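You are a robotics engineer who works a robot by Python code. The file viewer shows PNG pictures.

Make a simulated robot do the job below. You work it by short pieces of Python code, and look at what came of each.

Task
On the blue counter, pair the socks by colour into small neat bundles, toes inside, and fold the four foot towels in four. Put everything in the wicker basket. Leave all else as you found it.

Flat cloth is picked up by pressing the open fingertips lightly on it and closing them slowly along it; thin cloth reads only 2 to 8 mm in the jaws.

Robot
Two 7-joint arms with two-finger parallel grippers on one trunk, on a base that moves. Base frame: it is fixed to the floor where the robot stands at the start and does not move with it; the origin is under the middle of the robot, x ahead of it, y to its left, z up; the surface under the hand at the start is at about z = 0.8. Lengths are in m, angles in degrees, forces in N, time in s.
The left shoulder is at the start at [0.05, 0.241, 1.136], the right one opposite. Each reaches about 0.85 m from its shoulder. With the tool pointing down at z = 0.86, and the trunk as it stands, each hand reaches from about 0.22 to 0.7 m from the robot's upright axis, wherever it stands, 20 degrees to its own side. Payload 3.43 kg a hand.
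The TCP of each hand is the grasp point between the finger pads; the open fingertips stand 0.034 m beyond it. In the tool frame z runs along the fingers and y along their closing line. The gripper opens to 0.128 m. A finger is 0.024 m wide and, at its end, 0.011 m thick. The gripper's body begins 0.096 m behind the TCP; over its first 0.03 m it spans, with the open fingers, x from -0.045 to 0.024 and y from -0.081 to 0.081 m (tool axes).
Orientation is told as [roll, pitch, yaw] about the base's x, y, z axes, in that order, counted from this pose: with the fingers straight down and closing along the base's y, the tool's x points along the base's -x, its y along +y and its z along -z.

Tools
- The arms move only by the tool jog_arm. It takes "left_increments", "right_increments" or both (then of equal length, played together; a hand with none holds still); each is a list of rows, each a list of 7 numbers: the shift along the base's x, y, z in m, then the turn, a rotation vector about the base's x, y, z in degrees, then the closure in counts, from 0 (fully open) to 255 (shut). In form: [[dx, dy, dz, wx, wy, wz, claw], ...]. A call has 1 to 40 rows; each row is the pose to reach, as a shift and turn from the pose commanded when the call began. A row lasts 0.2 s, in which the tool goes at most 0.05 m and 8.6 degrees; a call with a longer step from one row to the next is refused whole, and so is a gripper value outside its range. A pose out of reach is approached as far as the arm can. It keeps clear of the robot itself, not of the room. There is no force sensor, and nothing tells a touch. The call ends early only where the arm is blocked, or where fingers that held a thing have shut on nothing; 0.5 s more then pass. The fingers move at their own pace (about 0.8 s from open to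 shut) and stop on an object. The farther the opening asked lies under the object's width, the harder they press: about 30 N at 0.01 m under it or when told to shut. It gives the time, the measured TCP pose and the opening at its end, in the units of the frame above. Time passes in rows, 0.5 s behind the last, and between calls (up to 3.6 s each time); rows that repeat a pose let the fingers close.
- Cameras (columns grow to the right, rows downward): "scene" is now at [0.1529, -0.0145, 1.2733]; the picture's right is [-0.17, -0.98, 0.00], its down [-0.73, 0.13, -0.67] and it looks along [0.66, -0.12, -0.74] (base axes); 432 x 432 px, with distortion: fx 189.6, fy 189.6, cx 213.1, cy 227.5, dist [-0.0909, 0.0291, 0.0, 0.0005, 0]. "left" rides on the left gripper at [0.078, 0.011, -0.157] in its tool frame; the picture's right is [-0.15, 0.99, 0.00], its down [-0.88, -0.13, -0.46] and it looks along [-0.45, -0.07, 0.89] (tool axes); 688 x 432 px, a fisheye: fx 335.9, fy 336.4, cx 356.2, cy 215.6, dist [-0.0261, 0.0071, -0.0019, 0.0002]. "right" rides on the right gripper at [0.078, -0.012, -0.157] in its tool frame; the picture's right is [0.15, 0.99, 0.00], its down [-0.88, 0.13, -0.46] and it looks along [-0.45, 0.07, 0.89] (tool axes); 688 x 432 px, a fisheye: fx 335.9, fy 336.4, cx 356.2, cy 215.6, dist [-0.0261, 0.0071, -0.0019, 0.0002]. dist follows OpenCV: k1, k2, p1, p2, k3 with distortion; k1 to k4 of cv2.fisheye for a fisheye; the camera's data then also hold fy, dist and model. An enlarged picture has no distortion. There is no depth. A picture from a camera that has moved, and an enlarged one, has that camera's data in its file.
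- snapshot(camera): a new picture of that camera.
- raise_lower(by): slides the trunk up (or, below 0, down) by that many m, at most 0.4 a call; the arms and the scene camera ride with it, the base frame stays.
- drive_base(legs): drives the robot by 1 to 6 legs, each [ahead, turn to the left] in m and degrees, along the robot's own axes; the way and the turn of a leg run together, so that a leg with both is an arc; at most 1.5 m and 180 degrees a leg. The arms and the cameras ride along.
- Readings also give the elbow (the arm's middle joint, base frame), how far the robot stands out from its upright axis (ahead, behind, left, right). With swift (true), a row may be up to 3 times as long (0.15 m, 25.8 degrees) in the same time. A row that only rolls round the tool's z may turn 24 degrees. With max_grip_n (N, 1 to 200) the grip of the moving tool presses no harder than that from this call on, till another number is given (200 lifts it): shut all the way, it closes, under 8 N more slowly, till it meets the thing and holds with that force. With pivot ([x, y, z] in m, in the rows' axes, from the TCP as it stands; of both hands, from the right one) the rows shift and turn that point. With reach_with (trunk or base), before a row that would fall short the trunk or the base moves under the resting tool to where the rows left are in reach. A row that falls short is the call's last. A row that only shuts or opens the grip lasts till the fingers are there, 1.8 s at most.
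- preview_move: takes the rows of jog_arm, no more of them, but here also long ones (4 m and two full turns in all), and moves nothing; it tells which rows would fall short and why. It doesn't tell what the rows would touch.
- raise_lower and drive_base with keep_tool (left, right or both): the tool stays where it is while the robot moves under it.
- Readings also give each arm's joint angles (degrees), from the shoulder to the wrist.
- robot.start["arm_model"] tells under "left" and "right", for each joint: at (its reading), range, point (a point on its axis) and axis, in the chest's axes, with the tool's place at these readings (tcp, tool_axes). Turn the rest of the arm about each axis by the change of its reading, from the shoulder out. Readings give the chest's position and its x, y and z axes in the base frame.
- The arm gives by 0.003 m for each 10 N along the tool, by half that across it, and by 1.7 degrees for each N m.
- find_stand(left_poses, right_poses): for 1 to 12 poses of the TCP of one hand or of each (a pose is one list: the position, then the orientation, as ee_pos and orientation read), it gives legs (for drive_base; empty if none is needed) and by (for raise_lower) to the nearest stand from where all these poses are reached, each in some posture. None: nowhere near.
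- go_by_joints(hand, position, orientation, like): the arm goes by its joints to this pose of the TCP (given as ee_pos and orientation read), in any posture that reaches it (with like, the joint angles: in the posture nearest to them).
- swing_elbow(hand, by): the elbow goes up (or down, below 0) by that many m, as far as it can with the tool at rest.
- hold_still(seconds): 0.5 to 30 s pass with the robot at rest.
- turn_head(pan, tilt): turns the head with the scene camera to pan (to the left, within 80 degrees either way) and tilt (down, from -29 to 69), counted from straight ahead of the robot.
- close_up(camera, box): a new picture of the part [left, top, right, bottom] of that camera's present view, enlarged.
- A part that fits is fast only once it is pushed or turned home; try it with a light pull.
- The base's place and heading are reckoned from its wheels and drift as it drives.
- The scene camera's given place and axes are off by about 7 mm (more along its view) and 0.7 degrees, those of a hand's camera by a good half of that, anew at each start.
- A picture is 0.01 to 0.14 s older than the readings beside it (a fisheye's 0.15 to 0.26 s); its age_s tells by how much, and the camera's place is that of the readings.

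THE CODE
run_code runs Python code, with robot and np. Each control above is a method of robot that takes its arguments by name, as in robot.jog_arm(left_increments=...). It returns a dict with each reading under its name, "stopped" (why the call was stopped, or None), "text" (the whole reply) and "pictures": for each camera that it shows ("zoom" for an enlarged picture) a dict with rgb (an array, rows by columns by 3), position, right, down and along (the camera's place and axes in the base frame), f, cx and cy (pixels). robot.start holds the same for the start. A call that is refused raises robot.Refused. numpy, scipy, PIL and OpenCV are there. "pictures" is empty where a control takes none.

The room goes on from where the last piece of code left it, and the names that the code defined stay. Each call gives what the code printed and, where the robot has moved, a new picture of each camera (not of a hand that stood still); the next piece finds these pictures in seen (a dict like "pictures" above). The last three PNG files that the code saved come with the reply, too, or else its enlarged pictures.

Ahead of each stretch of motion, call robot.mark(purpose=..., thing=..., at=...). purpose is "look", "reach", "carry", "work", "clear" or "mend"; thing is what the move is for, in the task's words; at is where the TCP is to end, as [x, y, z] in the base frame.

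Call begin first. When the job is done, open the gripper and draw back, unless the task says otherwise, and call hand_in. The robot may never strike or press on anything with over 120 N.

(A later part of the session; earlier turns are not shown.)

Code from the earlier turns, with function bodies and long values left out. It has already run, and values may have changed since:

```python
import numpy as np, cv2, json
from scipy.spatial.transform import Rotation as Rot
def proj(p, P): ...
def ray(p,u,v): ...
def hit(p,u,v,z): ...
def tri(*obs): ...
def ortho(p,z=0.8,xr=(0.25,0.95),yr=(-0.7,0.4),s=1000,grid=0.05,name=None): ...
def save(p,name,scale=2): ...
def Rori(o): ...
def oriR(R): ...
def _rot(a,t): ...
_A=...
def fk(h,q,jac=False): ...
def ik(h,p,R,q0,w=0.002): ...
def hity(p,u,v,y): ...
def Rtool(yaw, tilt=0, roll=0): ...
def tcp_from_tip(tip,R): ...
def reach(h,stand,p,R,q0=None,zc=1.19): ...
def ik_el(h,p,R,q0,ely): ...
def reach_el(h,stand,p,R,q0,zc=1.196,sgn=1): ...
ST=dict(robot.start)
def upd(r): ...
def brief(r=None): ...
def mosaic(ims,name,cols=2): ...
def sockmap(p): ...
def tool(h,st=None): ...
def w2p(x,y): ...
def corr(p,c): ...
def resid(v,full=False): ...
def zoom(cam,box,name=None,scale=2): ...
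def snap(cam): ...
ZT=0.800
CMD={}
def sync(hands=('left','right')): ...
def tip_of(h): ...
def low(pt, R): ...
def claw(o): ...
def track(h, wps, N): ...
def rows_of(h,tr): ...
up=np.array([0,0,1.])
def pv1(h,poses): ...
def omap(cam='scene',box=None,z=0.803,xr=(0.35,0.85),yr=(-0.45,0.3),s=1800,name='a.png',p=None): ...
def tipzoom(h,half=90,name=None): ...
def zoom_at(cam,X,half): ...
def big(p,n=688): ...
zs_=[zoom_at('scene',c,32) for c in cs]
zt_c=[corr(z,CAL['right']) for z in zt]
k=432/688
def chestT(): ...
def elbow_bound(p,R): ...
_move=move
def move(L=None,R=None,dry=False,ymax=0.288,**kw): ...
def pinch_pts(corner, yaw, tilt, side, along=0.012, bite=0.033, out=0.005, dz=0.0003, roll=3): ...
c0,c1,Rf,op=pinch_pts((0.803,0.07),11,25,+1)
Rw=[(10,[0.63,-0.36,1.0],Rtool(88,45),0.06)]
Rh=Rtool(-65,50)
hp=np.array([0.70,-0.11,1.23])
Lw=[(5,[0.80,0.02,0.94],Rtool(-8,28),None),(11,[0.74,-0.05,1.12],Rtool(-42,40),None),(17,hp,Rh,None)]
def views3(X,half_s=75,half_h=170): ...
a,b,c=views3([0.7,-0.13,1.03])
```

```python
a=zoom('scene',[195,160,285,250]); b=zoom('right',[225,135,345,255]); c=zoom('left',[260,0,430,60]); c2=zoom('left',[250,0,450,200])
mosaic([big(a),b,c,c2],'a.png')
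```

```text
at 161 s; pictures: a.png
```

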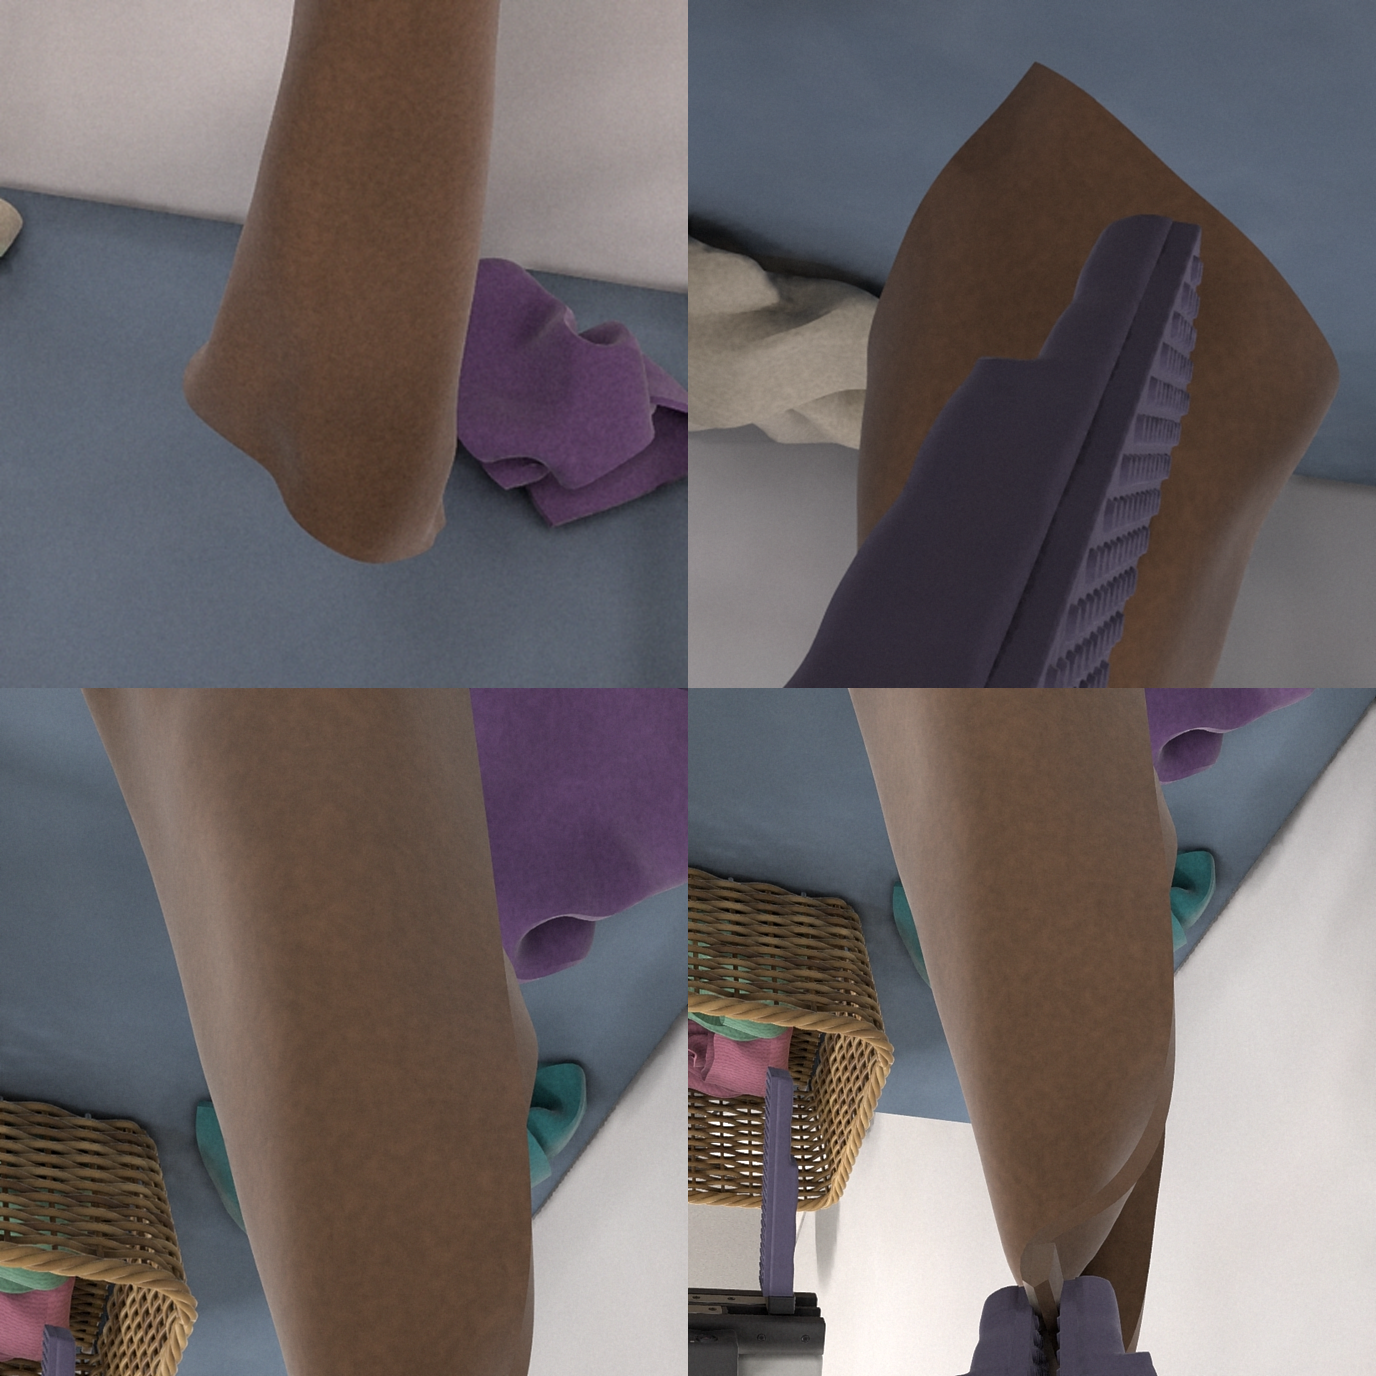

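```python
print('C',tri((a,442*k,528*k),(b,348,63)))
print('bulge',tri((a,375*k,563*k),(b,652,375)))
print(ST['left_joint angles'])
for tip,R in[([0.66,-0.08,1.2],Rtool(-130,40,20)),([0.62,-0.08,1.2],Rtool(-170,0,50)),([0.62,-0.08,1.2],Rtool(-170,-30,40)),([0.64,-0.1,1.2],Rtool(60,10,-45)),([0.64,-0.1,1.2],Rtool(100,-30,-30))]:
    R=np.array(R); print(R[:,2].round(2),R[:,1].round(2),elbow_bound(np.array(tip)-0.034*R[:,2],R),pv1('left',[(tip,R)])[:110])
```

```text
C (array([ 0.72160193, -0.18035294,  0.86880315]), [0.003066710619650953, 0.0030667106196509155])
bulge (array([ 0.64428494, -0.15068731,  0.92715507]), [0.00017148521431819262, 0.00017148521431841106])
[104.2, 25.8, -72.5, 78.5, 115.2, -68.0, -19.6]
[-0.21 -0.66 -0.72] [ 0.72 -0.6   0.34] (np.float64(0.16529982855256628), np.float64(0.5925443314136953)) every row is in reach
[ 0.13 -0.75 -0.64] [ 0.11 -0.63  0.77] (np.float64(0.3025208318154938), np.float64(0.46235419765900143)) every row is in reach
[ 0.59 -0.46 -0.66] [ 0.13 -0.75  0.64] (np.float64(0.3096694470506286), np.float64(0.3550488580925612)) every row is in reach
[ 0.69 -0.2  -0.7 ] [-0.61  0.35 -0.71] (np.float64(0.24161297087498443), np.float64(0.3745151323560078)) every row is in reach
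[ 0.51 -0.42 -0.75] [-0.85 -0.15 -0.5 ] (np.float64(0.2711552254162481), np.float64(0.40577395212085116)) every row is in reach
at 165 s; pictures: scene
```

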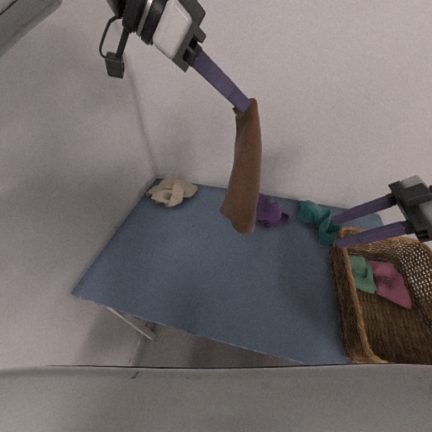

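```python
Rc=CMD['left']['R']
def rollz(R,a): return R@Rot.from_euler('z',a,degrees=True).as_matrix()
robot.mark(purpose='reach',thing='second corner of the brown towel',at=[0.61,-0.36,1.01])
Lw=[(9,None,rollz(Rc,-75),None),(18,None,rollz(Rc,-150),None)]
Rw=[(10,[0.62,-0.33,1.0],Rtool(70,75),0.07)]
move(Lw,Rw)
a=zoom('scene',[185,140,295,250]); b=zoom('right',[220,60,480,320])
mosaic([big(a),b],'a.png')
```

```text
left tip [ 0.7001 -0.1094  1.2294] err mm [ 0.1  0.5 -0.6] 0.3 deg open 0.004 elbow [0.381, 0.254, 1.33] q [118, 27, -95, 78, 135, -57, 122]
right tip [ 0.6202 -0.329   1.0003] err mm [0.2 1.1 0.4] 0.2 deg open 0.0695 elbow [0.274, -0.699, 1.165] q [110, 103, -131, 117, 163, -38, -99]
t 169.6 chest [0.16, -0.1643, 1.1961]
at 170 s; pictures: scene, right, left, a.png
```

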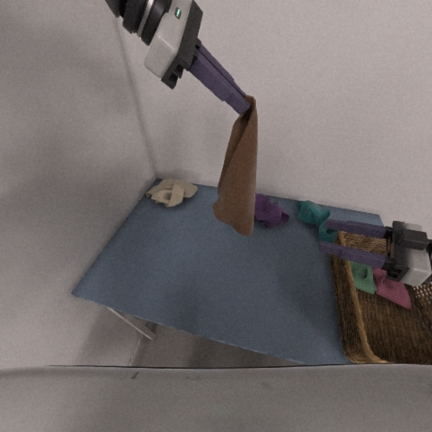

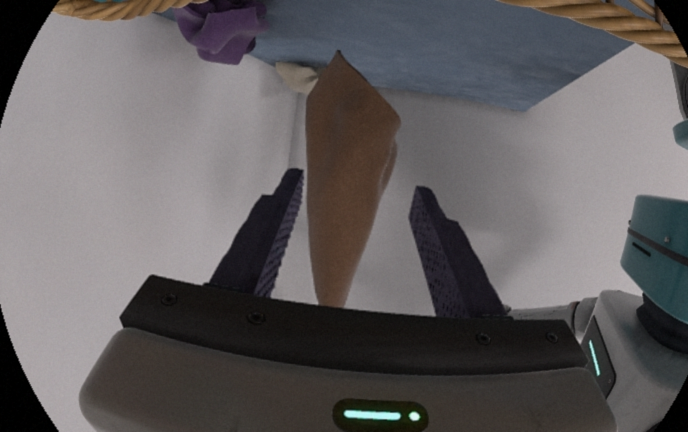

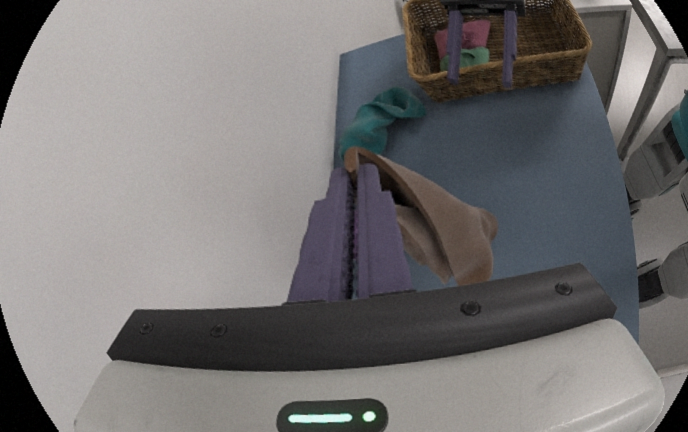

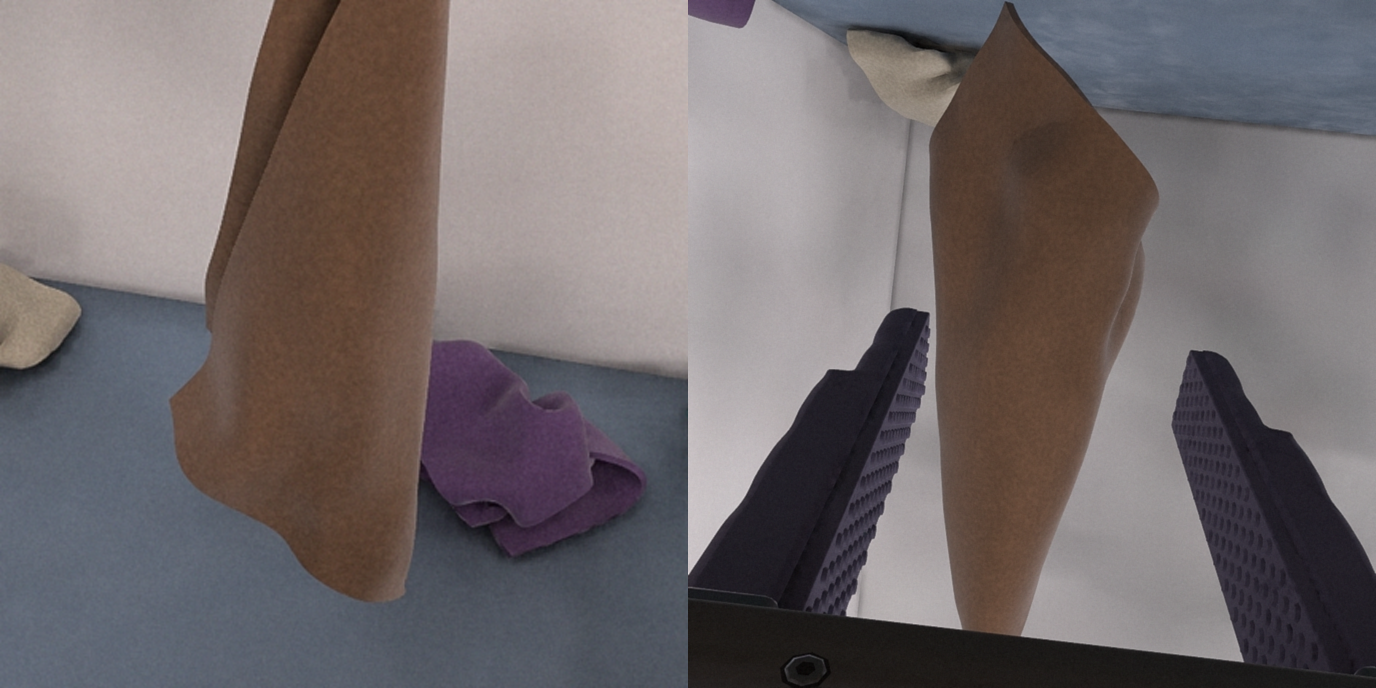

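```python
c=zoom('left',[360,150,520,310]); a=zoom('scene',[195,170,265,240]); b=zoom('right',[290,40,430,200])
mosaic([c,big(a)],'a.png')
```

```text
at 173 s; pictures: a.png
```

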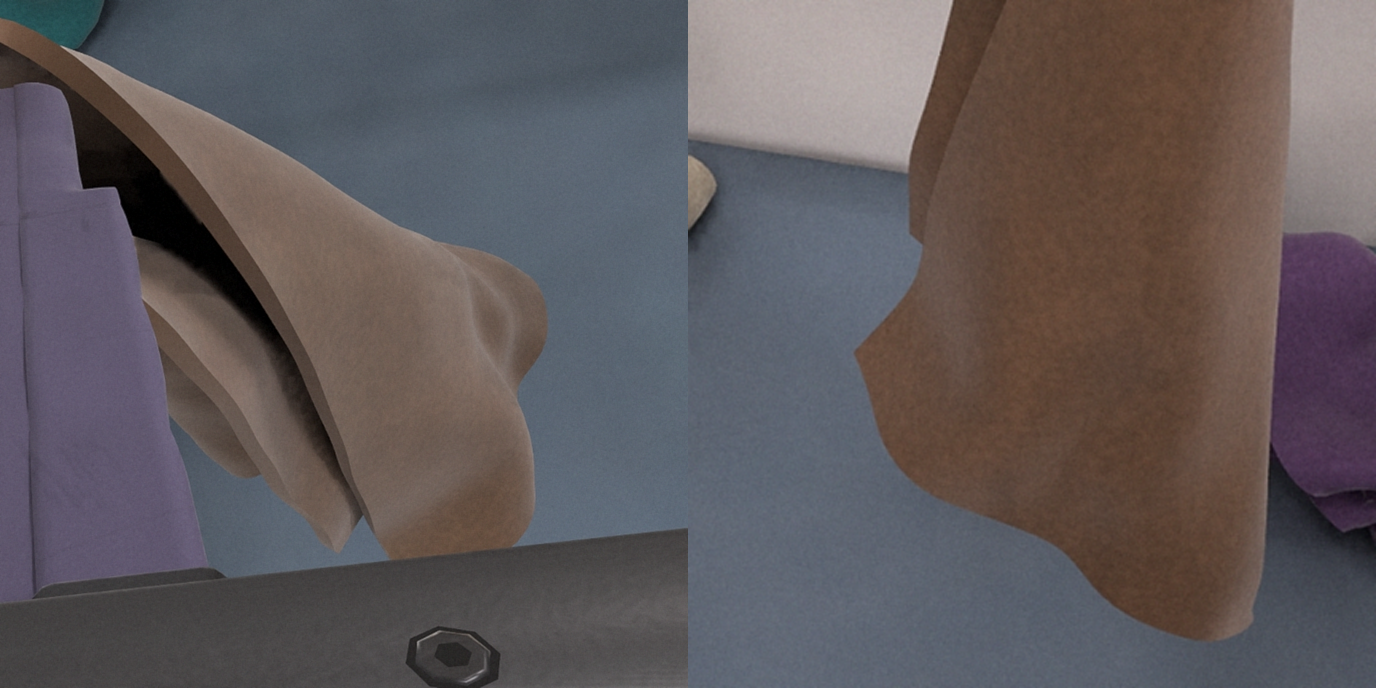

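```python
hp=np.array([0.73,-0.01,1.21])
Lw=[(8,[0.73,-0.08,1.22],rollz(Rtool(-15,50),-125),None),(17,hp,rollz(Rtool(35,50),-100),None)]
Rw=[(10,[0.58,-0.24,0.99],Rtool(60,75),0.06)]
move(Lw,Rw,dry=True)
move(Lw,Rw)
a=zoom_at('scene',[0.72,-0.02,0.97],50); b=zoom_at('right',[0.72,-0.02,0.97],100)
mosaic([big(a),b],'a.png')
```

```text
left elbow y bound max 0.260 at row 2, hand ext 0.094
left rows 17 max step 0.008 m 4.8 deg
right rows 17 max step 0.015 m 1.0 deg
preview: left hand would fall short: row 13, 14, 15, 16, 17 (row 13: joint 3, 7 at its end (1 is at the shoulder); short by 0.008 m and 4.0 degrees; another posture of the arm reaches the last pose; with reach_with the robot looks for a place from which the rows are in reach)
right hand would fall short: row 9, 10, 11, 12, 13, 14, 15, 16, 17 (row 9: joint 3, 5 at its end (1 is at the shoulder); short by 0.005 m and 1.0 degrees; another posture of the arm reaches the last pose; with reach_with the robot looks for a place from which the rows are in reach)
preview: left hand would fall short: row 13, 14, 15, 16, 17 (row 13: joint 3, 7 at its end (1 is at the shoulder); short by 0.008 m and 4.0 degrees; another posture of the arm reaches the last pose; with reach_with the robot looks for a place from which the rows are in reach)
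right hand would fall short: row 9, 10, 11, 12, 13, 14, 15, 16, 17 (row 9: joint 3, 5 at its end (1 is at the shoulder); short by 0.005 m and 1.0 degrees; another posture of the arm reaches the last pose; with reach_with the robot looks for a place from which the rows are in reach)
Traceback (most recent call last):
  File "code73", line 6, in <module>
    move(Lw,Rw)
    ~~~~^^^^^^^
  File "code66", line 15, in move
    return _move(L,R,dry=dry,**kw)
  File "code21", line 43, in move
    raise RuntimeError('not in reach')
RuntimeError: not in reach
at 173 s; pictures: scene
```

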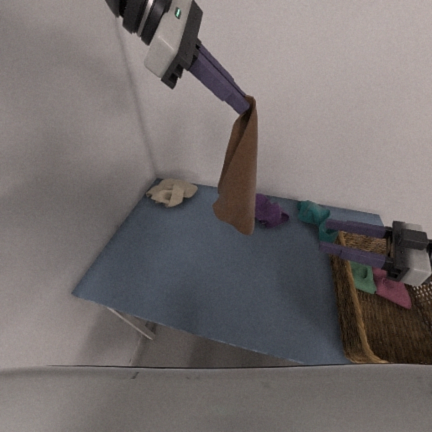

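```python
def simq(h,tr,q=None):
    c,Rc=chestT(); q=np.array(ST[h+'_joint angles'] if q is None else q,float); out=[]; rng=_A[h]['rng']
    for p,R,o in tr:
        pc=Rc.T@(p-c); Rr_=Rc.T@R
        for it in range(8):
            a,T,P,J=fk(h,q,True); e=np.r_[pc-a,Rot.from_matrix(Rr_@T.T).as_rotvec()]
            W=np.diag([1,1,1,0.3,0.3,0.3]); Jw=W@J
            q=q+np.degrees(Jw.T@np.linalg.solve(Jw@Jw.T+1e-5*np.eye(6),W@e))*(0.5 if it<3 else 1)
        out.append((q.copy(),c+Rc@fk(h,q)[2][3]))
    return out
def plan(h,w,step=4):
    N=w[-1][0]; tr=track(h,w,N); s=simq(h,tr)
    for i in list(range(step-1,N-1,step))+[N-1]: print(' ',h,i+1,s[i][0].round(0).astype(int).tolist(),s[i][1].round(3))
    rows,dp,dr=rows_of(h,tr); print('  step %.3f %.1f'%(dp,dr),robot.preview_move(**{h+'_increments':rows})['text'][:160])
plan('left',[(8,[0.73,-0.08,1.22],rollz(Rtool(-15,50),-100),None),(17,hp,rollz(Rtool(30,50),-45),None)])
plan('left',[(8,[0.73,-0.08,1.21],rollz(Rtool(-15,45),-100),None),(17,hp-0.02*up,rollz(Rtool(35,35),-30),None)])
plan('right',[(10,[0.60,-0.22,1.02],Rtool(55,50),0.06)])
plan('right',[(10,[0.60,-0.22,1.0],Rtool(45,65),0.06)])
```

```text
left 4 [130, 24, -105, 88, 118, -49, 136] [0.357 0.237 1.38 ]
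  left 8 [142, 18, -117, 97, 98, -44, 156] [0.332 0.197 1.427]
  left 12 [145, 10, -119, 92, 100, -57, 147] [0.334 0.158 1.442]
  left 16 [146, 2, -123, 87, 100, -68, 140] [0.341 0.112 1.447]
  left 17 [146, -1, -124, 85, 100, -71, 139] [0.344 0.096 1.446]
  step 0.008 5.1 every row is in reach
  left 4 [129, 23, -104, 85, 120, -52, 134] [0.362 0.231 1.378]
  left 8 [139, 16, -115, 92, 104, -49, 150] [0.345 0.192 1.42 ]
  left 12 [138, 10, -115, 82, 109, -65, 131] [0.359 0.159 1.421]
  left 16 [137, 1, -118, 72, 109, -78, 116] [0.374 0.117 1.418]
  left 17 [137, -2, -119, 69, 109, -81, 113] [0.379 0.101 1.415]
  step 0.009 5.0 every row is in reach
  right 4 [94, 101, -110, 132, 131, -24, -59] [ 0.281 -0.7    1.186]
  right 8 [89, 88, -95, 143, 72, -32, 17] [ 0.35  -0.687  1.194]
  right 10 [92, 82, -93, 145, 67, -43, 30] [ 0.384 -0.674  1.197]
  step 0.018 2.9 right hand would fall short: row 10 (row 10: joint 4 at its end (1 is at the shoulder); short by 0.005 m and 3.0 degrees; the last pose is in reach with the tru
  right 4 [98, 103, -122, 133, 149, -15, -82] [ 0.269 -0.7    1.178]
  right 8 [10, 91, -38, 148, 180, 22, -105] [ 0.338 -0.69   1.193]
  right 10 [13, 81, -38, 152, 191, 39, -118] [ 0.349 -0.682  1.142]
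  step 0.018 2.7 right hand would fall short: row 7, 8, 9, 10 (row 7: joint 4 at its end (1 is at the shoulder); short by 0.005 m and 1.0 degrees; the last pose is in reach with
at 173 s; pictures: scene
```

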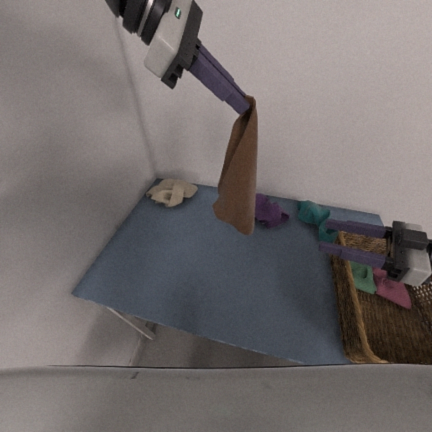

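```python
move([(8,[0.73,-0.08,1.22],rollz(Rtool(-15,50),-100),None),(17,hp,rollz(Rtool(30,50),-45),None)],None)
a=zoom_at('scene',[0.72,-0.02,0.97],50); b=zoom_at('right',[0.72,-0.02,0.97],85)
mosaic([big(a),b],'a.png')
```

```text
left tip [ 0.7294 -0.0087  1.2102] err mm [-0.6  1.2  0.1] 0.2 deg open 0.004 elbow [0.343, 0.096, 1.445] q [146, -1, -124, 85, 99, -71, 139]
t 177.0 chest [0.16, -0.1641, 1.1955]
at 177 s; pictures: scene, left, a.png
```

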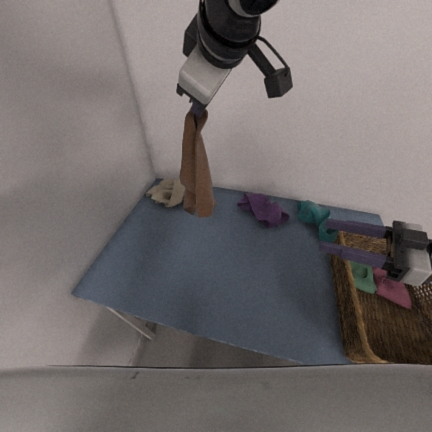

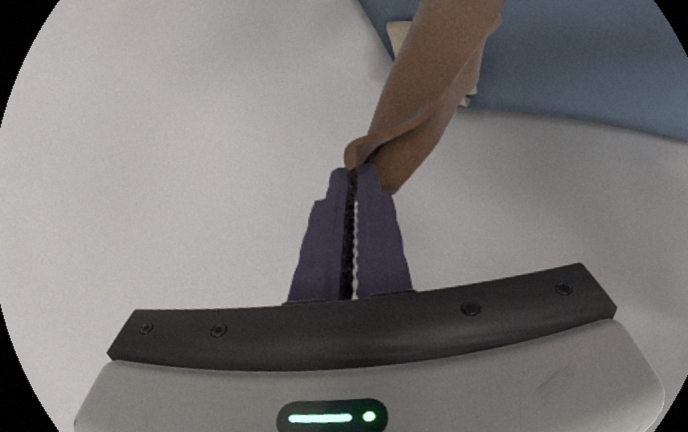

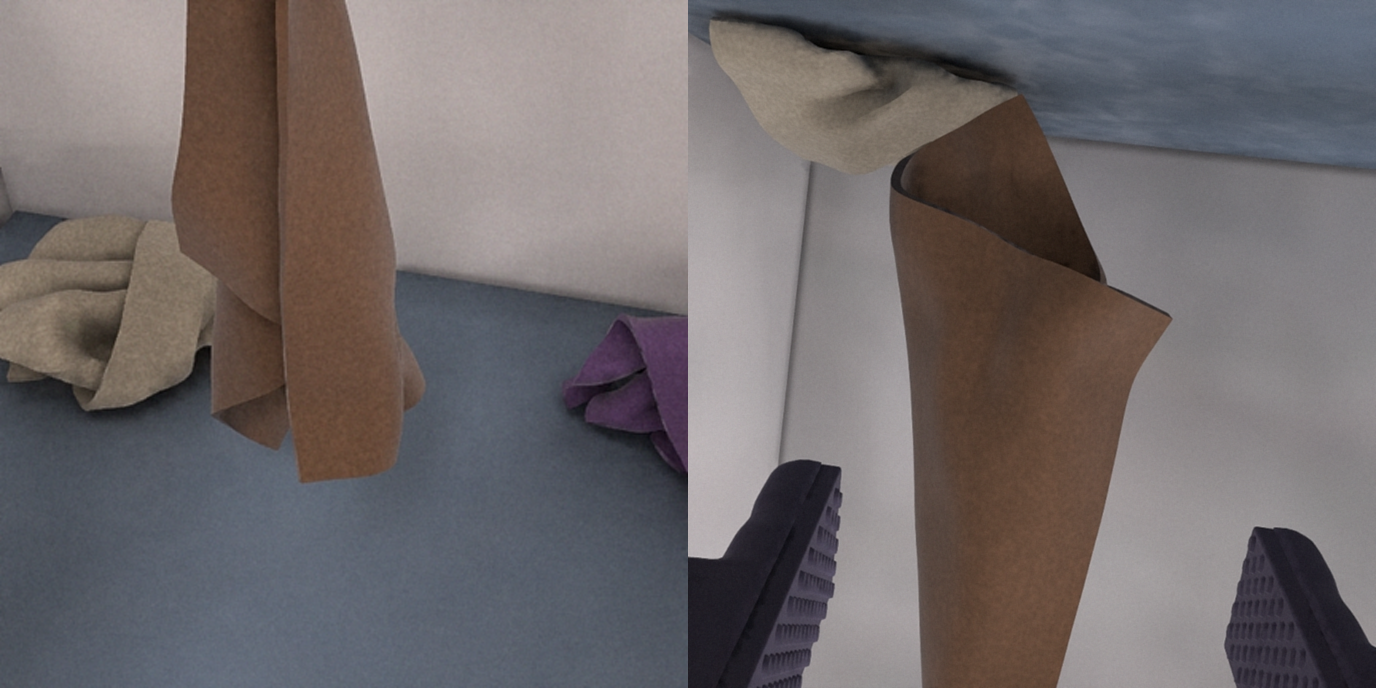

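```python
a=zoom_at('scene',[0.70,-0.02,0.97],36); b=zoom_at('right',[0.70,-0.02,0.96],65); c=zoom('left',[400,0,560,40])
mosaic([big(a),b],'a.png'); save(c,'b.png',1)
```

```text
at 181 s; pictures: a.png, b.png
```

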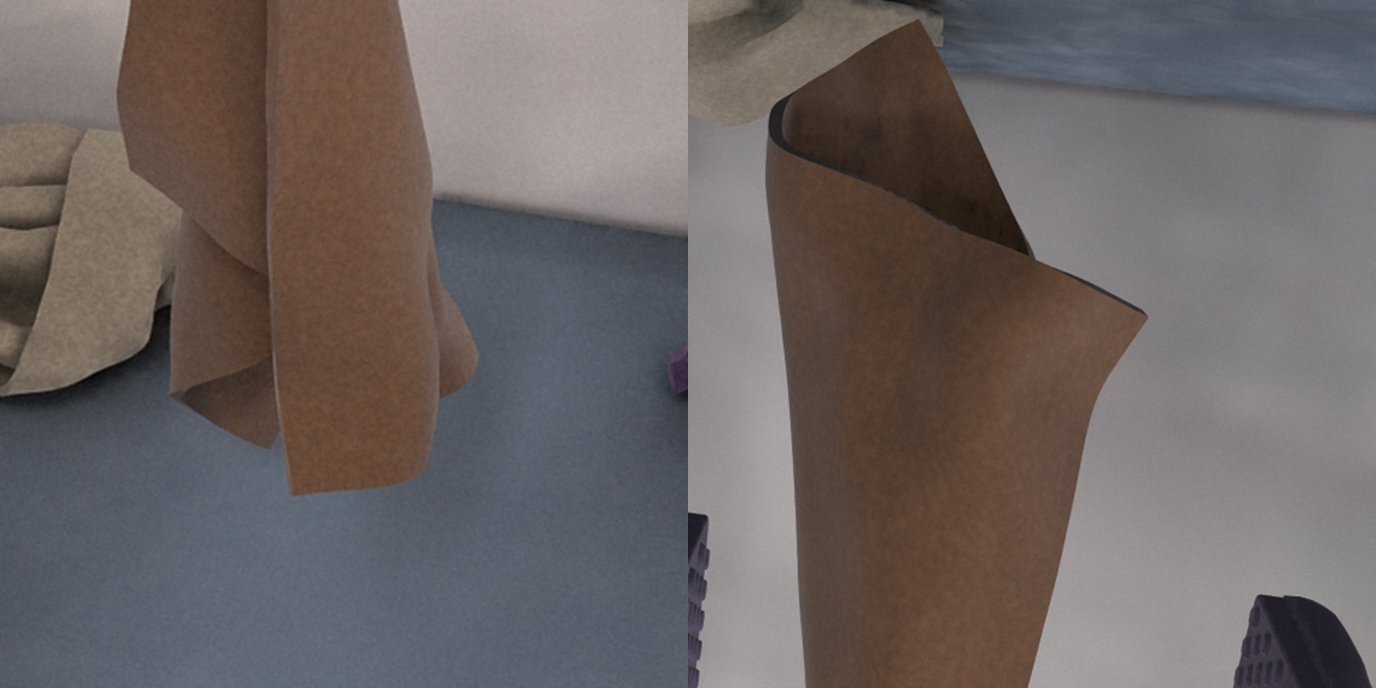

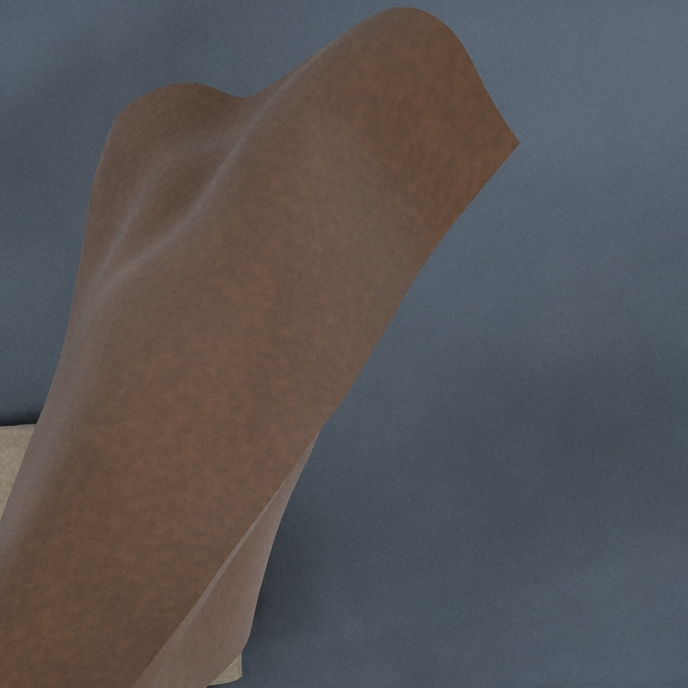

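```python
print('D',tri((a,292*k,494*k),(b,1147-688,317),(c,519,143)))
print('C',tri((a,272*k,448*k),(b,918-688,20)))
def curve3d(p1,pts1,p2,pts2,s1=1,s2=1):
    P2=np.array(pts2,float); t=np.r_[0,np.cumsum(np.linalg.norm(np.diff(P2,axis=0),axis=1))]; ts=np.linspace(0,t[-1],150)
    Q=np.c_[np.interp(ts,t,P2[:,0]),np.interp(ts,t,P2[:,1])]; out=[]
    for uv in pts1:
        best=min((tri((p1,uv[0]*s1,uv[1]*s1),(p2,q[0]*s2,q[1]*s2)) for q in Q),key=lambda r:r[1][0]); out.append(best[0]); print('  ',uv,best[0].round(3),round(best[1][0],4))
    return out
print('bottom edge'); curve3d(c,[(519,143),(490,100),(465,50),(440,20),(400,7),(350,33),(290,75)],b,[(459,317),(400,288),(345,262),(280,235),(200,192),(110,158),(82,130)])
print('side edge'); curve3d(c,[(470,200),(420,270),(370,350),(320,428)],a,[(292,494),(283,440),(273,370),(268,250),(268,0)],1,k)
```

```text
D (array([ 0.67031463, -0.00582572,  0.93814737]), [0.002171891949460878, 0.0018955205349090018, 0.0031756304230003583])
C (array([0.77226254, 0.03302272, 0.8482482 ]), [6.369844535965418e-05, 6.369844535938572e-05])
bottom edge
   (519, 143) [ 0.674 -0.004  0.937] 0.0002
   (490, 100) [ 0.68  -0.015  0.935] 0.0001
   (465, 50) [ 0.685 -0.026  0.933] 0.0
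   (440, 20) [ 0.691 -0.034  0.931] 0.0002
   (400, 7) [ 0.7   -0.039  0.929] 0.0001
   (350, 33) [ 0.713 -0.038  0.925] 0.0001
   (290, 75) [ 0.731 -0.034  0.92 ] 0.0
side edge
   (470, 200) [ 0.681 -0.002  0.953] 0.0
   (420, 270) [0.687 0.001 0.975] 0.0001
   (370, 350) [0.69  0.    1.007] 0.0001
   (320, 428) [ 6.920e-01 -1.000e-03  1.039e+00] 0.0001
at 181 s; pictures: none, as the robot has not moved
```

```python
Rg=Rtool(0,62)
Rw=[(6,[0.65,-0.23,0.985],Rtool(52,50),0.06),(12,[0.64,-0.10,0.975],Rtool(22,48),None),(18,[0.648,-0.017,0.972],Rg,0.055)]
plan('right',Rw+[(22,[0.70,-0.017,0.948],Rg,None)],2)
```

```text
right 2 [99, 102, -117, 126, 143, -27, -73] [ 0.28  -0.699  1.18 ]
  right 4 [88, 92, -102, 133, 93, -22, -13] [ 0.33  -0.692  1.191]
  right 6 [90, 78, -99, 136, 61, -37, 30] [ 0.401 -0.666  1.193]
  right 8 [86, 64, -96, 140, 40, -55, 61] [ 0.464 -0.622  1.184]
  right 10 [85, 45, -94, 138, 34, -75, 80] [ 0.528 -0.543  1.172]
  right 12 [84, 28, -93, 130, 34, -91, 92] [ 0.56  -0.456  1.163]
  right 14 [82, 15, -95, 122, 28, -101, 101] [ 0.566 -0.385  1.151]
  right 16 [80, 3, -97, 112, 24, -108, 106] [ 0.557 -0.324  1.141]
  right 18 [79, -5, -99, 102, 21, -114, 111] [ 0.544 -0.284  1.132]
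  right 20 [79, -3, -100, 99, 20, -108, 110] [ 0.547 -0.293  1.131]
  right 22 [78, -2, -101, 95, 19, -103, 109] [ 0.548 -0.3    1.129]
  step 0.026 5.1 every row is in reach
at 181 s; pictures: scene
```

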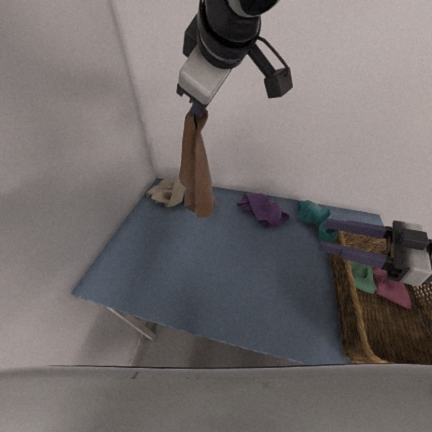

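```python
Rg=Rtool(5,62)
robot.mark(purpose='reach',thing='second corner of the brown towel',at=[0.67,-0.02,0.965])
Rw=[(6,[0.65,-0.23,0.985],Rtool(52,50),0.06),(12,[0.64,-0.10,0.975],Rtool(24,48),None),(18,[0.645,-0.022,0.972],Rg,0.055)]
move(None,Rw)
a=zoom_at('scene',[0.70,-0.02,0.97],36); b=zoom_at('right',[0.68,-0.015,0.95],110); c=zoom('left',[400,0,560,40])
mosaic([b,c],'a.png')
```

```text
right tip [ 0.6449 -0.021   0.9722] err mm [-0.2  1.   0.1] 0.2 deg open 0.0544 elbow [0.5499, -0.304, 1.131] q [79, -1, -100, 108, 19, -111, 109]
t 185.2 chest [0.16, -0.1641, 1.1953]
at 185 s; pictures: scene, right, a.png
```

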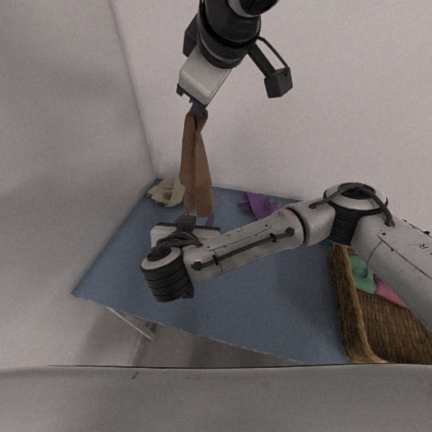

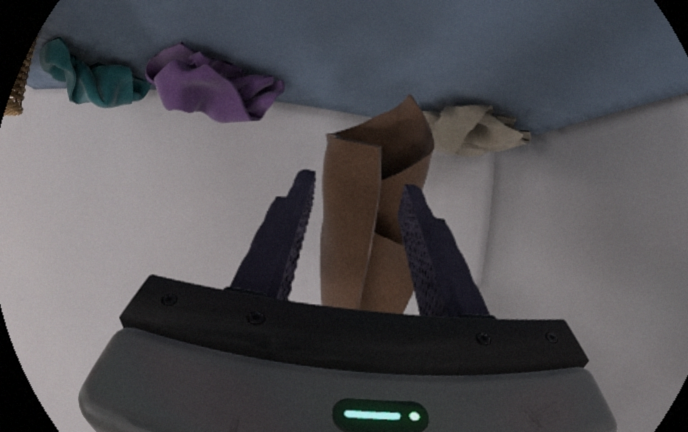

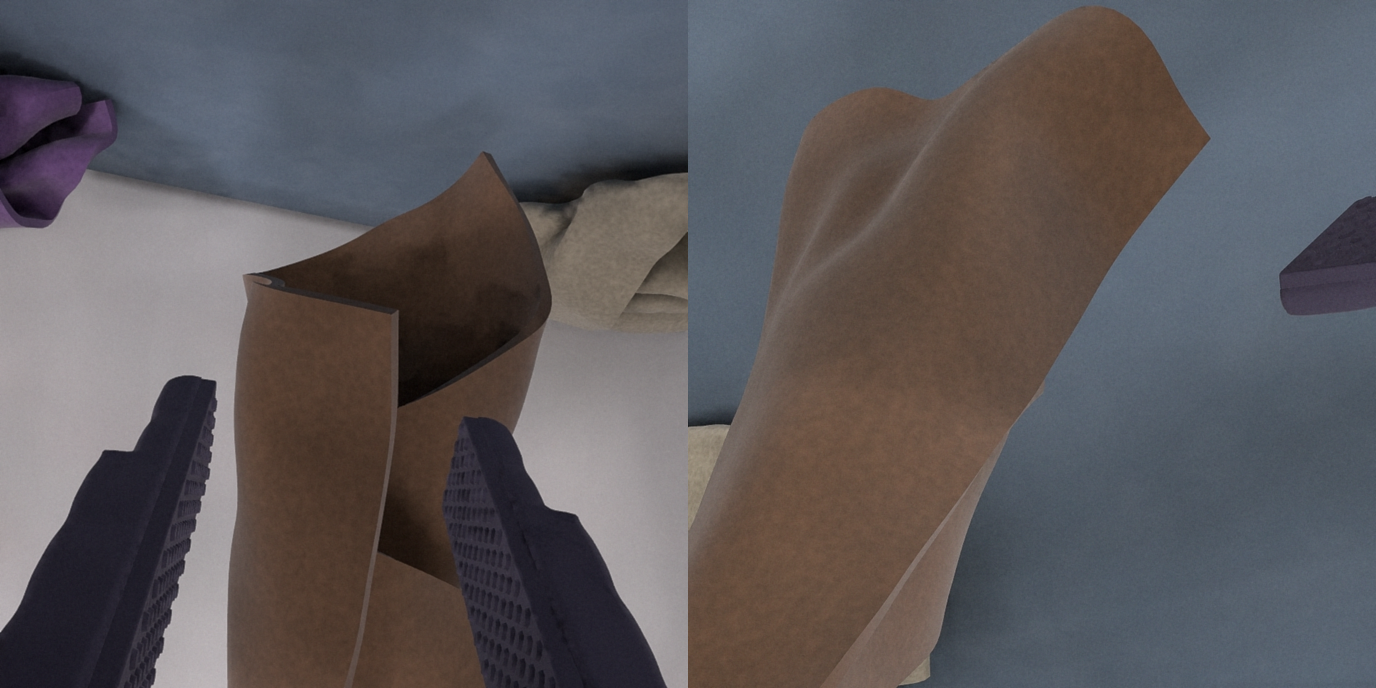

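```python
Dp,er=tri((b,397,313),(c,1210-688,138)); print(Dp,er)
tg_=Dp+[0.029,-0.013,0.006]
Rw=[(5,tg_,None,0.06),(6,None,None,None),(12,tg_+[0,-0.009,0],None,0.0),(14,None,None,None)]
move(None,Rw)
b=tipzoom('right',100); c=zoom('left',[400,0,560,40])
mosaic([b,c],'a.png')
```

```text
[ 0.67366647 -0.00348964  0.93387373] [9.142173172532033e-05, 9.142173172522858e-05]
right tip [ 0.7025 -0.0245  0.94  ] err mm [-0.2  0.9  0.2] 0.2 deg open 0.0065 elbow [0.554, -0.327, 1.125] q [78, 3, -102, 100, 16, -99, 107]
t 193.5 chest [0.16, -0.1642, 1.1961]
at 194 s; pictures: scene, right, a.png
```

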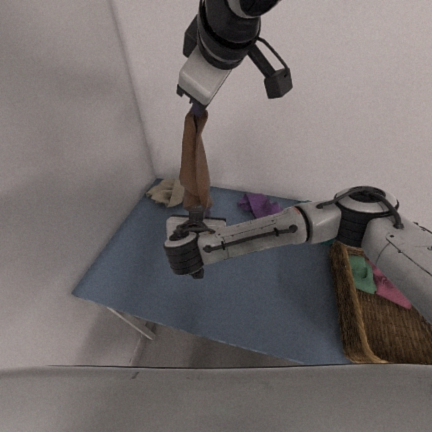

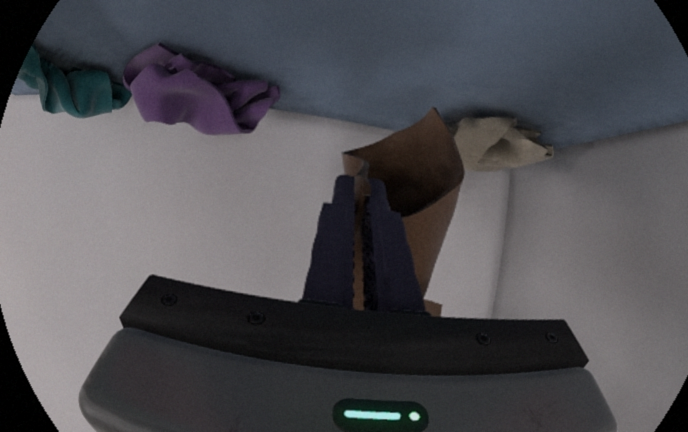

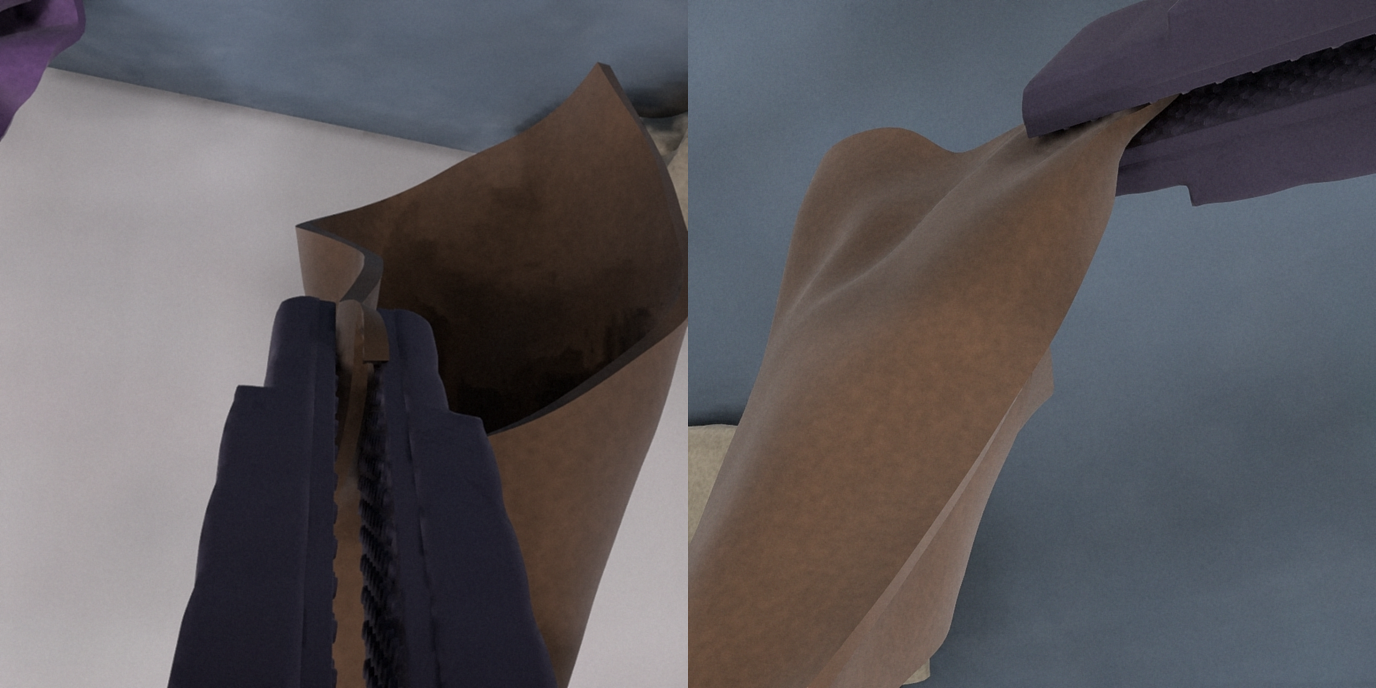

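```python
def dist(Lw,Rw):
    N=max(Lw[-1][0],Rw[-1][0]); a=track('left',Lw,N); b=track('right',Rw,N)
    return np.array([np.linalg.norm((x[0]+0.034*x[1][:,2])-(y[0]+0.034*y[1][:,2])) for x,y in zip(a,b)]).round(3)
print(oriR(CMD['left']['R']),CMD['left']['R'].round(2))
Lw=[(9,[0.68,-0.01,1.18],Rtool(70,-5,-35),None),(18,[0.63,-0.035,1.13],Rtool(90,-30,-20),None)]
Rw=[(9,[0.67,-0.17,1.01],Rtool(45,38,-8),None),(18,[0.63,-0.28,1.13],Rtool(90,12,-20),None)]
print(dist(Lw,Rw))
L2=[(24,[0.70,-0.035,1.02],Rtool(90,-20,-22),None),(30,[0.77,-0.035,0.95],Rtool(90,-15,-22),None),(39,[0.62,-0.035,0.82],Rtool(90,-10,-35),None)]
R2=[(24,[0.70,-0.28,1.02],Rtool(90,10,-22),None),(30,[0.77,-0.28,0.95],Rtool(90,5,-22),None),(39,[0.62,-0.28,0.82],Rtool(90,0,-35),None)]
plan('left',Lw+L2,3); plan('right',Rw+R2,3)
```

```text
[-40.12074021 -32.79775133  87.26759279] [[-0.04 -0.75  0.66]
 [-0.84  0.39  0.38]
 [-0.54 -0.54 -0.64]]
[0.27  0.265 0.258 0.251 0.244 0.239 0.236 0.234 0.234 0.232 0.229 0.227
 0.228 0.23  0.235 0.24  0.243 0.245]
  left 3 [144, 10, -120, 89, 104, -65, 133] [0.338 0.156 1.44 ]
  left 6 [141, 21, -116, 94, 109, -60, 126] [0.328 0.216 1.42 ]
  left 9 [136, 32, -113, 97, 116, -57, 117] [0.321 0.267 1.386]
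  left 12 [134, 34, -112, 98, 121, -57, 120] [0.32  0.278 1.376]
  left 15 [132, 36, -111, 100, 126, -56, 124] [0.319 0.288 1.365]
  left 18 [128, 38, -111, 101, 130, -54, 126] [0.324 0.298 1.347]
  left 21 [125, 33, -116, 100, 123, -49, 129] [0.348 0.279 1.345]
  left 24 [120, 25, -121, 93, 117, -44, 130] [0.385 0.248 1.331]
  left 27 [113, 18, -121, 81, 117, -44, 127] [0.416 0.219 1.306]
  left 30 [109, 13, -123, 73, 116, -44, 125] [0.435 0.195 1.284]
  left 33 [113, 12, -135, 89, 100, -27, 148] [0.429 0.193 1.304]
  left 36 [110, 15, -139, 108, 49, -30, 197] [0.428 0.209 1.285]
  left 39 [101, 19, -136, 117, 30, -45, 208] [0.429 0.23  1.241]
  step 0.032 4.6 left hand would fall short: row 35, 36, 37, 38, 39 (row 35: the arm would meet the other arm; short by 0.012 m and 1.0 degrees; the last pose is in reach with t
  right 3 [83, 16, -101, 113, 25, -89, 95] [ 0.567 -0.394  1.157]
  right 6 [91, 34, -98, 126, 39, -77, 77] [ 0.552 -0.491  1.198]
  right 9 [100, 50, -95, 129, 62, -67, 50] [ 0.512 -0.566  1.23 ]
  right 12 [108, 58, -92, 129, 81, -71, 23] [ 0.48  -0.6    1.252]
  right 15 [116, 62, -88, 125, 96, -82, 0] [ 0.458 -0.617  1.268]
  right 18 [119, 59, -86, 120, 102, -90, -17] [ 0.46  -0.61   1.282]
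  right 21 [114, 60, -90, 121, 94, -85, -18] [ 0.467 -0.609  1.266]
  right 24 [106, 58, -95, 117, 84, -77, -20] [ 0.481 -0.602  1.244]
  right 27 [102, 53, -98, 107, 80, -73, -23] [ 0.501 -0.58   1.234]
  right 30 [98, 49, -100, 101, 77, -71, -24] [ 0.516 -0.561  1.224]
  right 33 [94, 51, -105, 113, 61, -69, -9] [ 0.51  -0.572  1.205]
  right 36 [86, 51, -111, 128, 40, -74, 10] [ 0.509 -0.573  1.173]
  right 39 [79, 48, -115, 133, 26, -83, 22] [ 0.515 -0.558  1.145]
  step 0.032 5.3 every row is in reach
at 194 s; pictures: scene
```

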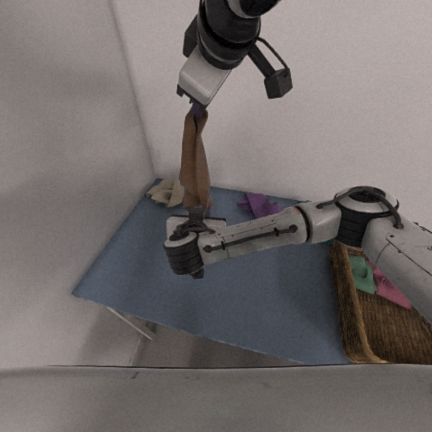

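```python
Lw=[(9,[0.68,-0.01,1.18],Rtool(68,2,-30),None),(18,[0.62,-0.035,1.125],Rtool(72,-12,-18),None)]
Rw=[(9,[0.67,-0.17,1.01],Rtool(45,38,-8),None),(18,[0.62,-0.28,1.125],Rtool(85,8,-18),None)]
print(dist(Lw,Rw))
L2=[(24,[0.70,-0.035,1.02],Rtool(60,-5,-18),None),(30,[0.77,-0.035,0.95],Rtool(40,10,-15),None),(39,[0.62,-0.035,0.82],Rtool(10,28,-5),None)]
R2=[(24,[0.70,-0.28,1.02],Rtool(85,10,-22),None),(30,[0.77,-0.28,0.95],Rtool(85,5,-22),None),(39,[0.62,-0.28,0.82],Rtool(80,5,-35),None)]
plan('left',Lw+L2,3); move(Lw+L2,Rw+R2,dry=True)
def elbow_pred(L,N):
    return np.array([e[1] for q,e in simq('left',track('left',L,N))])
def move(L=None,R=None,dry=False,ymax=0.285,**kw):
    if L:
        N=max(w[-1][0] for w in(L,R) if w); tr=track('left',L,N); b=np.array([elbow_bound(p,Rm)[0] for p,Rm,o in tr]); pe=np.minimum(b,elbow_pred(L,N)+0.015)
        ext=max(max((p+Rm@np.array([x,y,z]))[1] for x,y,z in[(-0.045,0.085,-0.1),(-0.045,-0.085,-0.1),(0.03,0.085,-0.15),(0.03,-0.085,-0.15),(0.1,0,-0.16),(0,0,-0.28)]) for p,Rm,o in tr)
        if dry or max(pe)>ymax or ext>0.305: print('left elbow y bound %.3f, predicted+margin %.3f at row %d, hand ext %.3f'%(max(b),max(pe),int(np.argmax(pe))+1,ext))
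        if not dry and (max(pe)>ymax or ext>0.305): raise RuntimeError('wall')
    return _move(L,R,dry=dry,**kw)
```

```text
[0.27  0.265 0.258 0.251 0.244 0.239 0.236 0.234 0.234 0.232 0.229 0.227
 0.228 0.23  0.235 0.24  0.243 0.245]
  left 3 [144, 8, -120, 87, 105, -67, 132] [0.341 0.144 1.44 ]
  left 6 [141, 17, -117, 90, 110, -65, 125] [0.336 0.193 1.426]
  left 9 [137, 25, -113, 92, 116, -63, 118] [0.332 0.237 1.403]
  left 12 [136, 27, -112, 94, 121, -65, 118] [0.333 0.245 1.396]
  left 15 [135, 28, -112, 96, 124, -66, 118] [0.335 0.25  1.389]
  left 18 [131, 28, -111, 95, 127, -66, 117] [0.345 0.254 1.376]
  left 21 [125, 24, -114, 92, 123, -63, 111] [0.373 0.241 1.356]
  left 24 [117, 18, -115, 81, 119, -61, 101] [0.41  0.215 1.323]
  left 27 [111, 10, -117, 70, 115, -60, 91] [0.436 0.18  1.298]
  left 30 [107, 5, -119, 64, 110, -58, 83] [0.45  0.155 1.278]
  left 33 [109, 7, -126, 81, 98, -48, 91] [0.445 0.167 1.285]
  left 36 [111, 6, -136, 101, 73, -40, 114] [0.443 0.162 1.296]
  left 39 [109, 5, -139, 111, 54, -45, 126] [0.448 0.154 1.285]
  step 0.032 4.0 left hand would fall short: row 35, 36, 37, 38, 39 (row 35: the arm would meet the other arm; short by 0.012 m and 1.0 degrees; the last pose is in reach with t
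left elbow y bound max 0.273 at row 18, hand ext 0.081
left rows 39 max step 0.032 m 4.0 deg
right rows 39 max step 0.032 m 5.1 deg
preview: every row is in reach
at 194 s; pictures: scene
```

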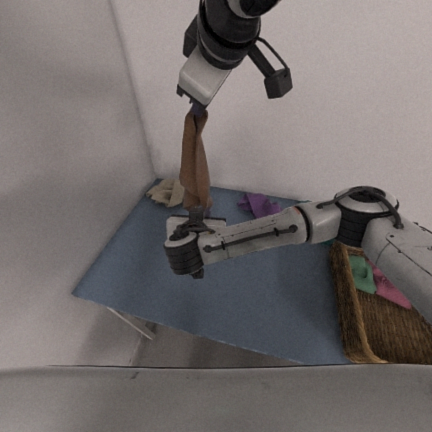

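```python
robot.mark(purpose='work',thing='spread the brown towel',at=[0.61,-0.285,1.157])
move(Lw,Rw)
a=zoom('scene',[150,90,370,310]); save(a,'a.png',2)
mosaic([zoom('left',[0,0,688,30]),zoom('right',[0,0,688,30])],'b.png')
```

```text
left tip [ 0.6201 -0.0339  1.1252] err mm [-0.1  1.1  0.2] 0.3 deg open 0.004 elbow [0.344, 0.255, 1.376] q [131, 28, -112, 96, 127, -66, 117]
right tip [ 0.6194 -0.2789  1.1253] err mm [-0.7  1.2  0.3] 0.3 deg open 0.0047 elbow [0.474, -0.591, 1.294] q [120, 54, -87, 120, 102, -95, -8]
t 197.6 chest [0.16, -0.1641, 1.1955]
at 198 s; pictures: scene, right, left, a.png, b.png
```

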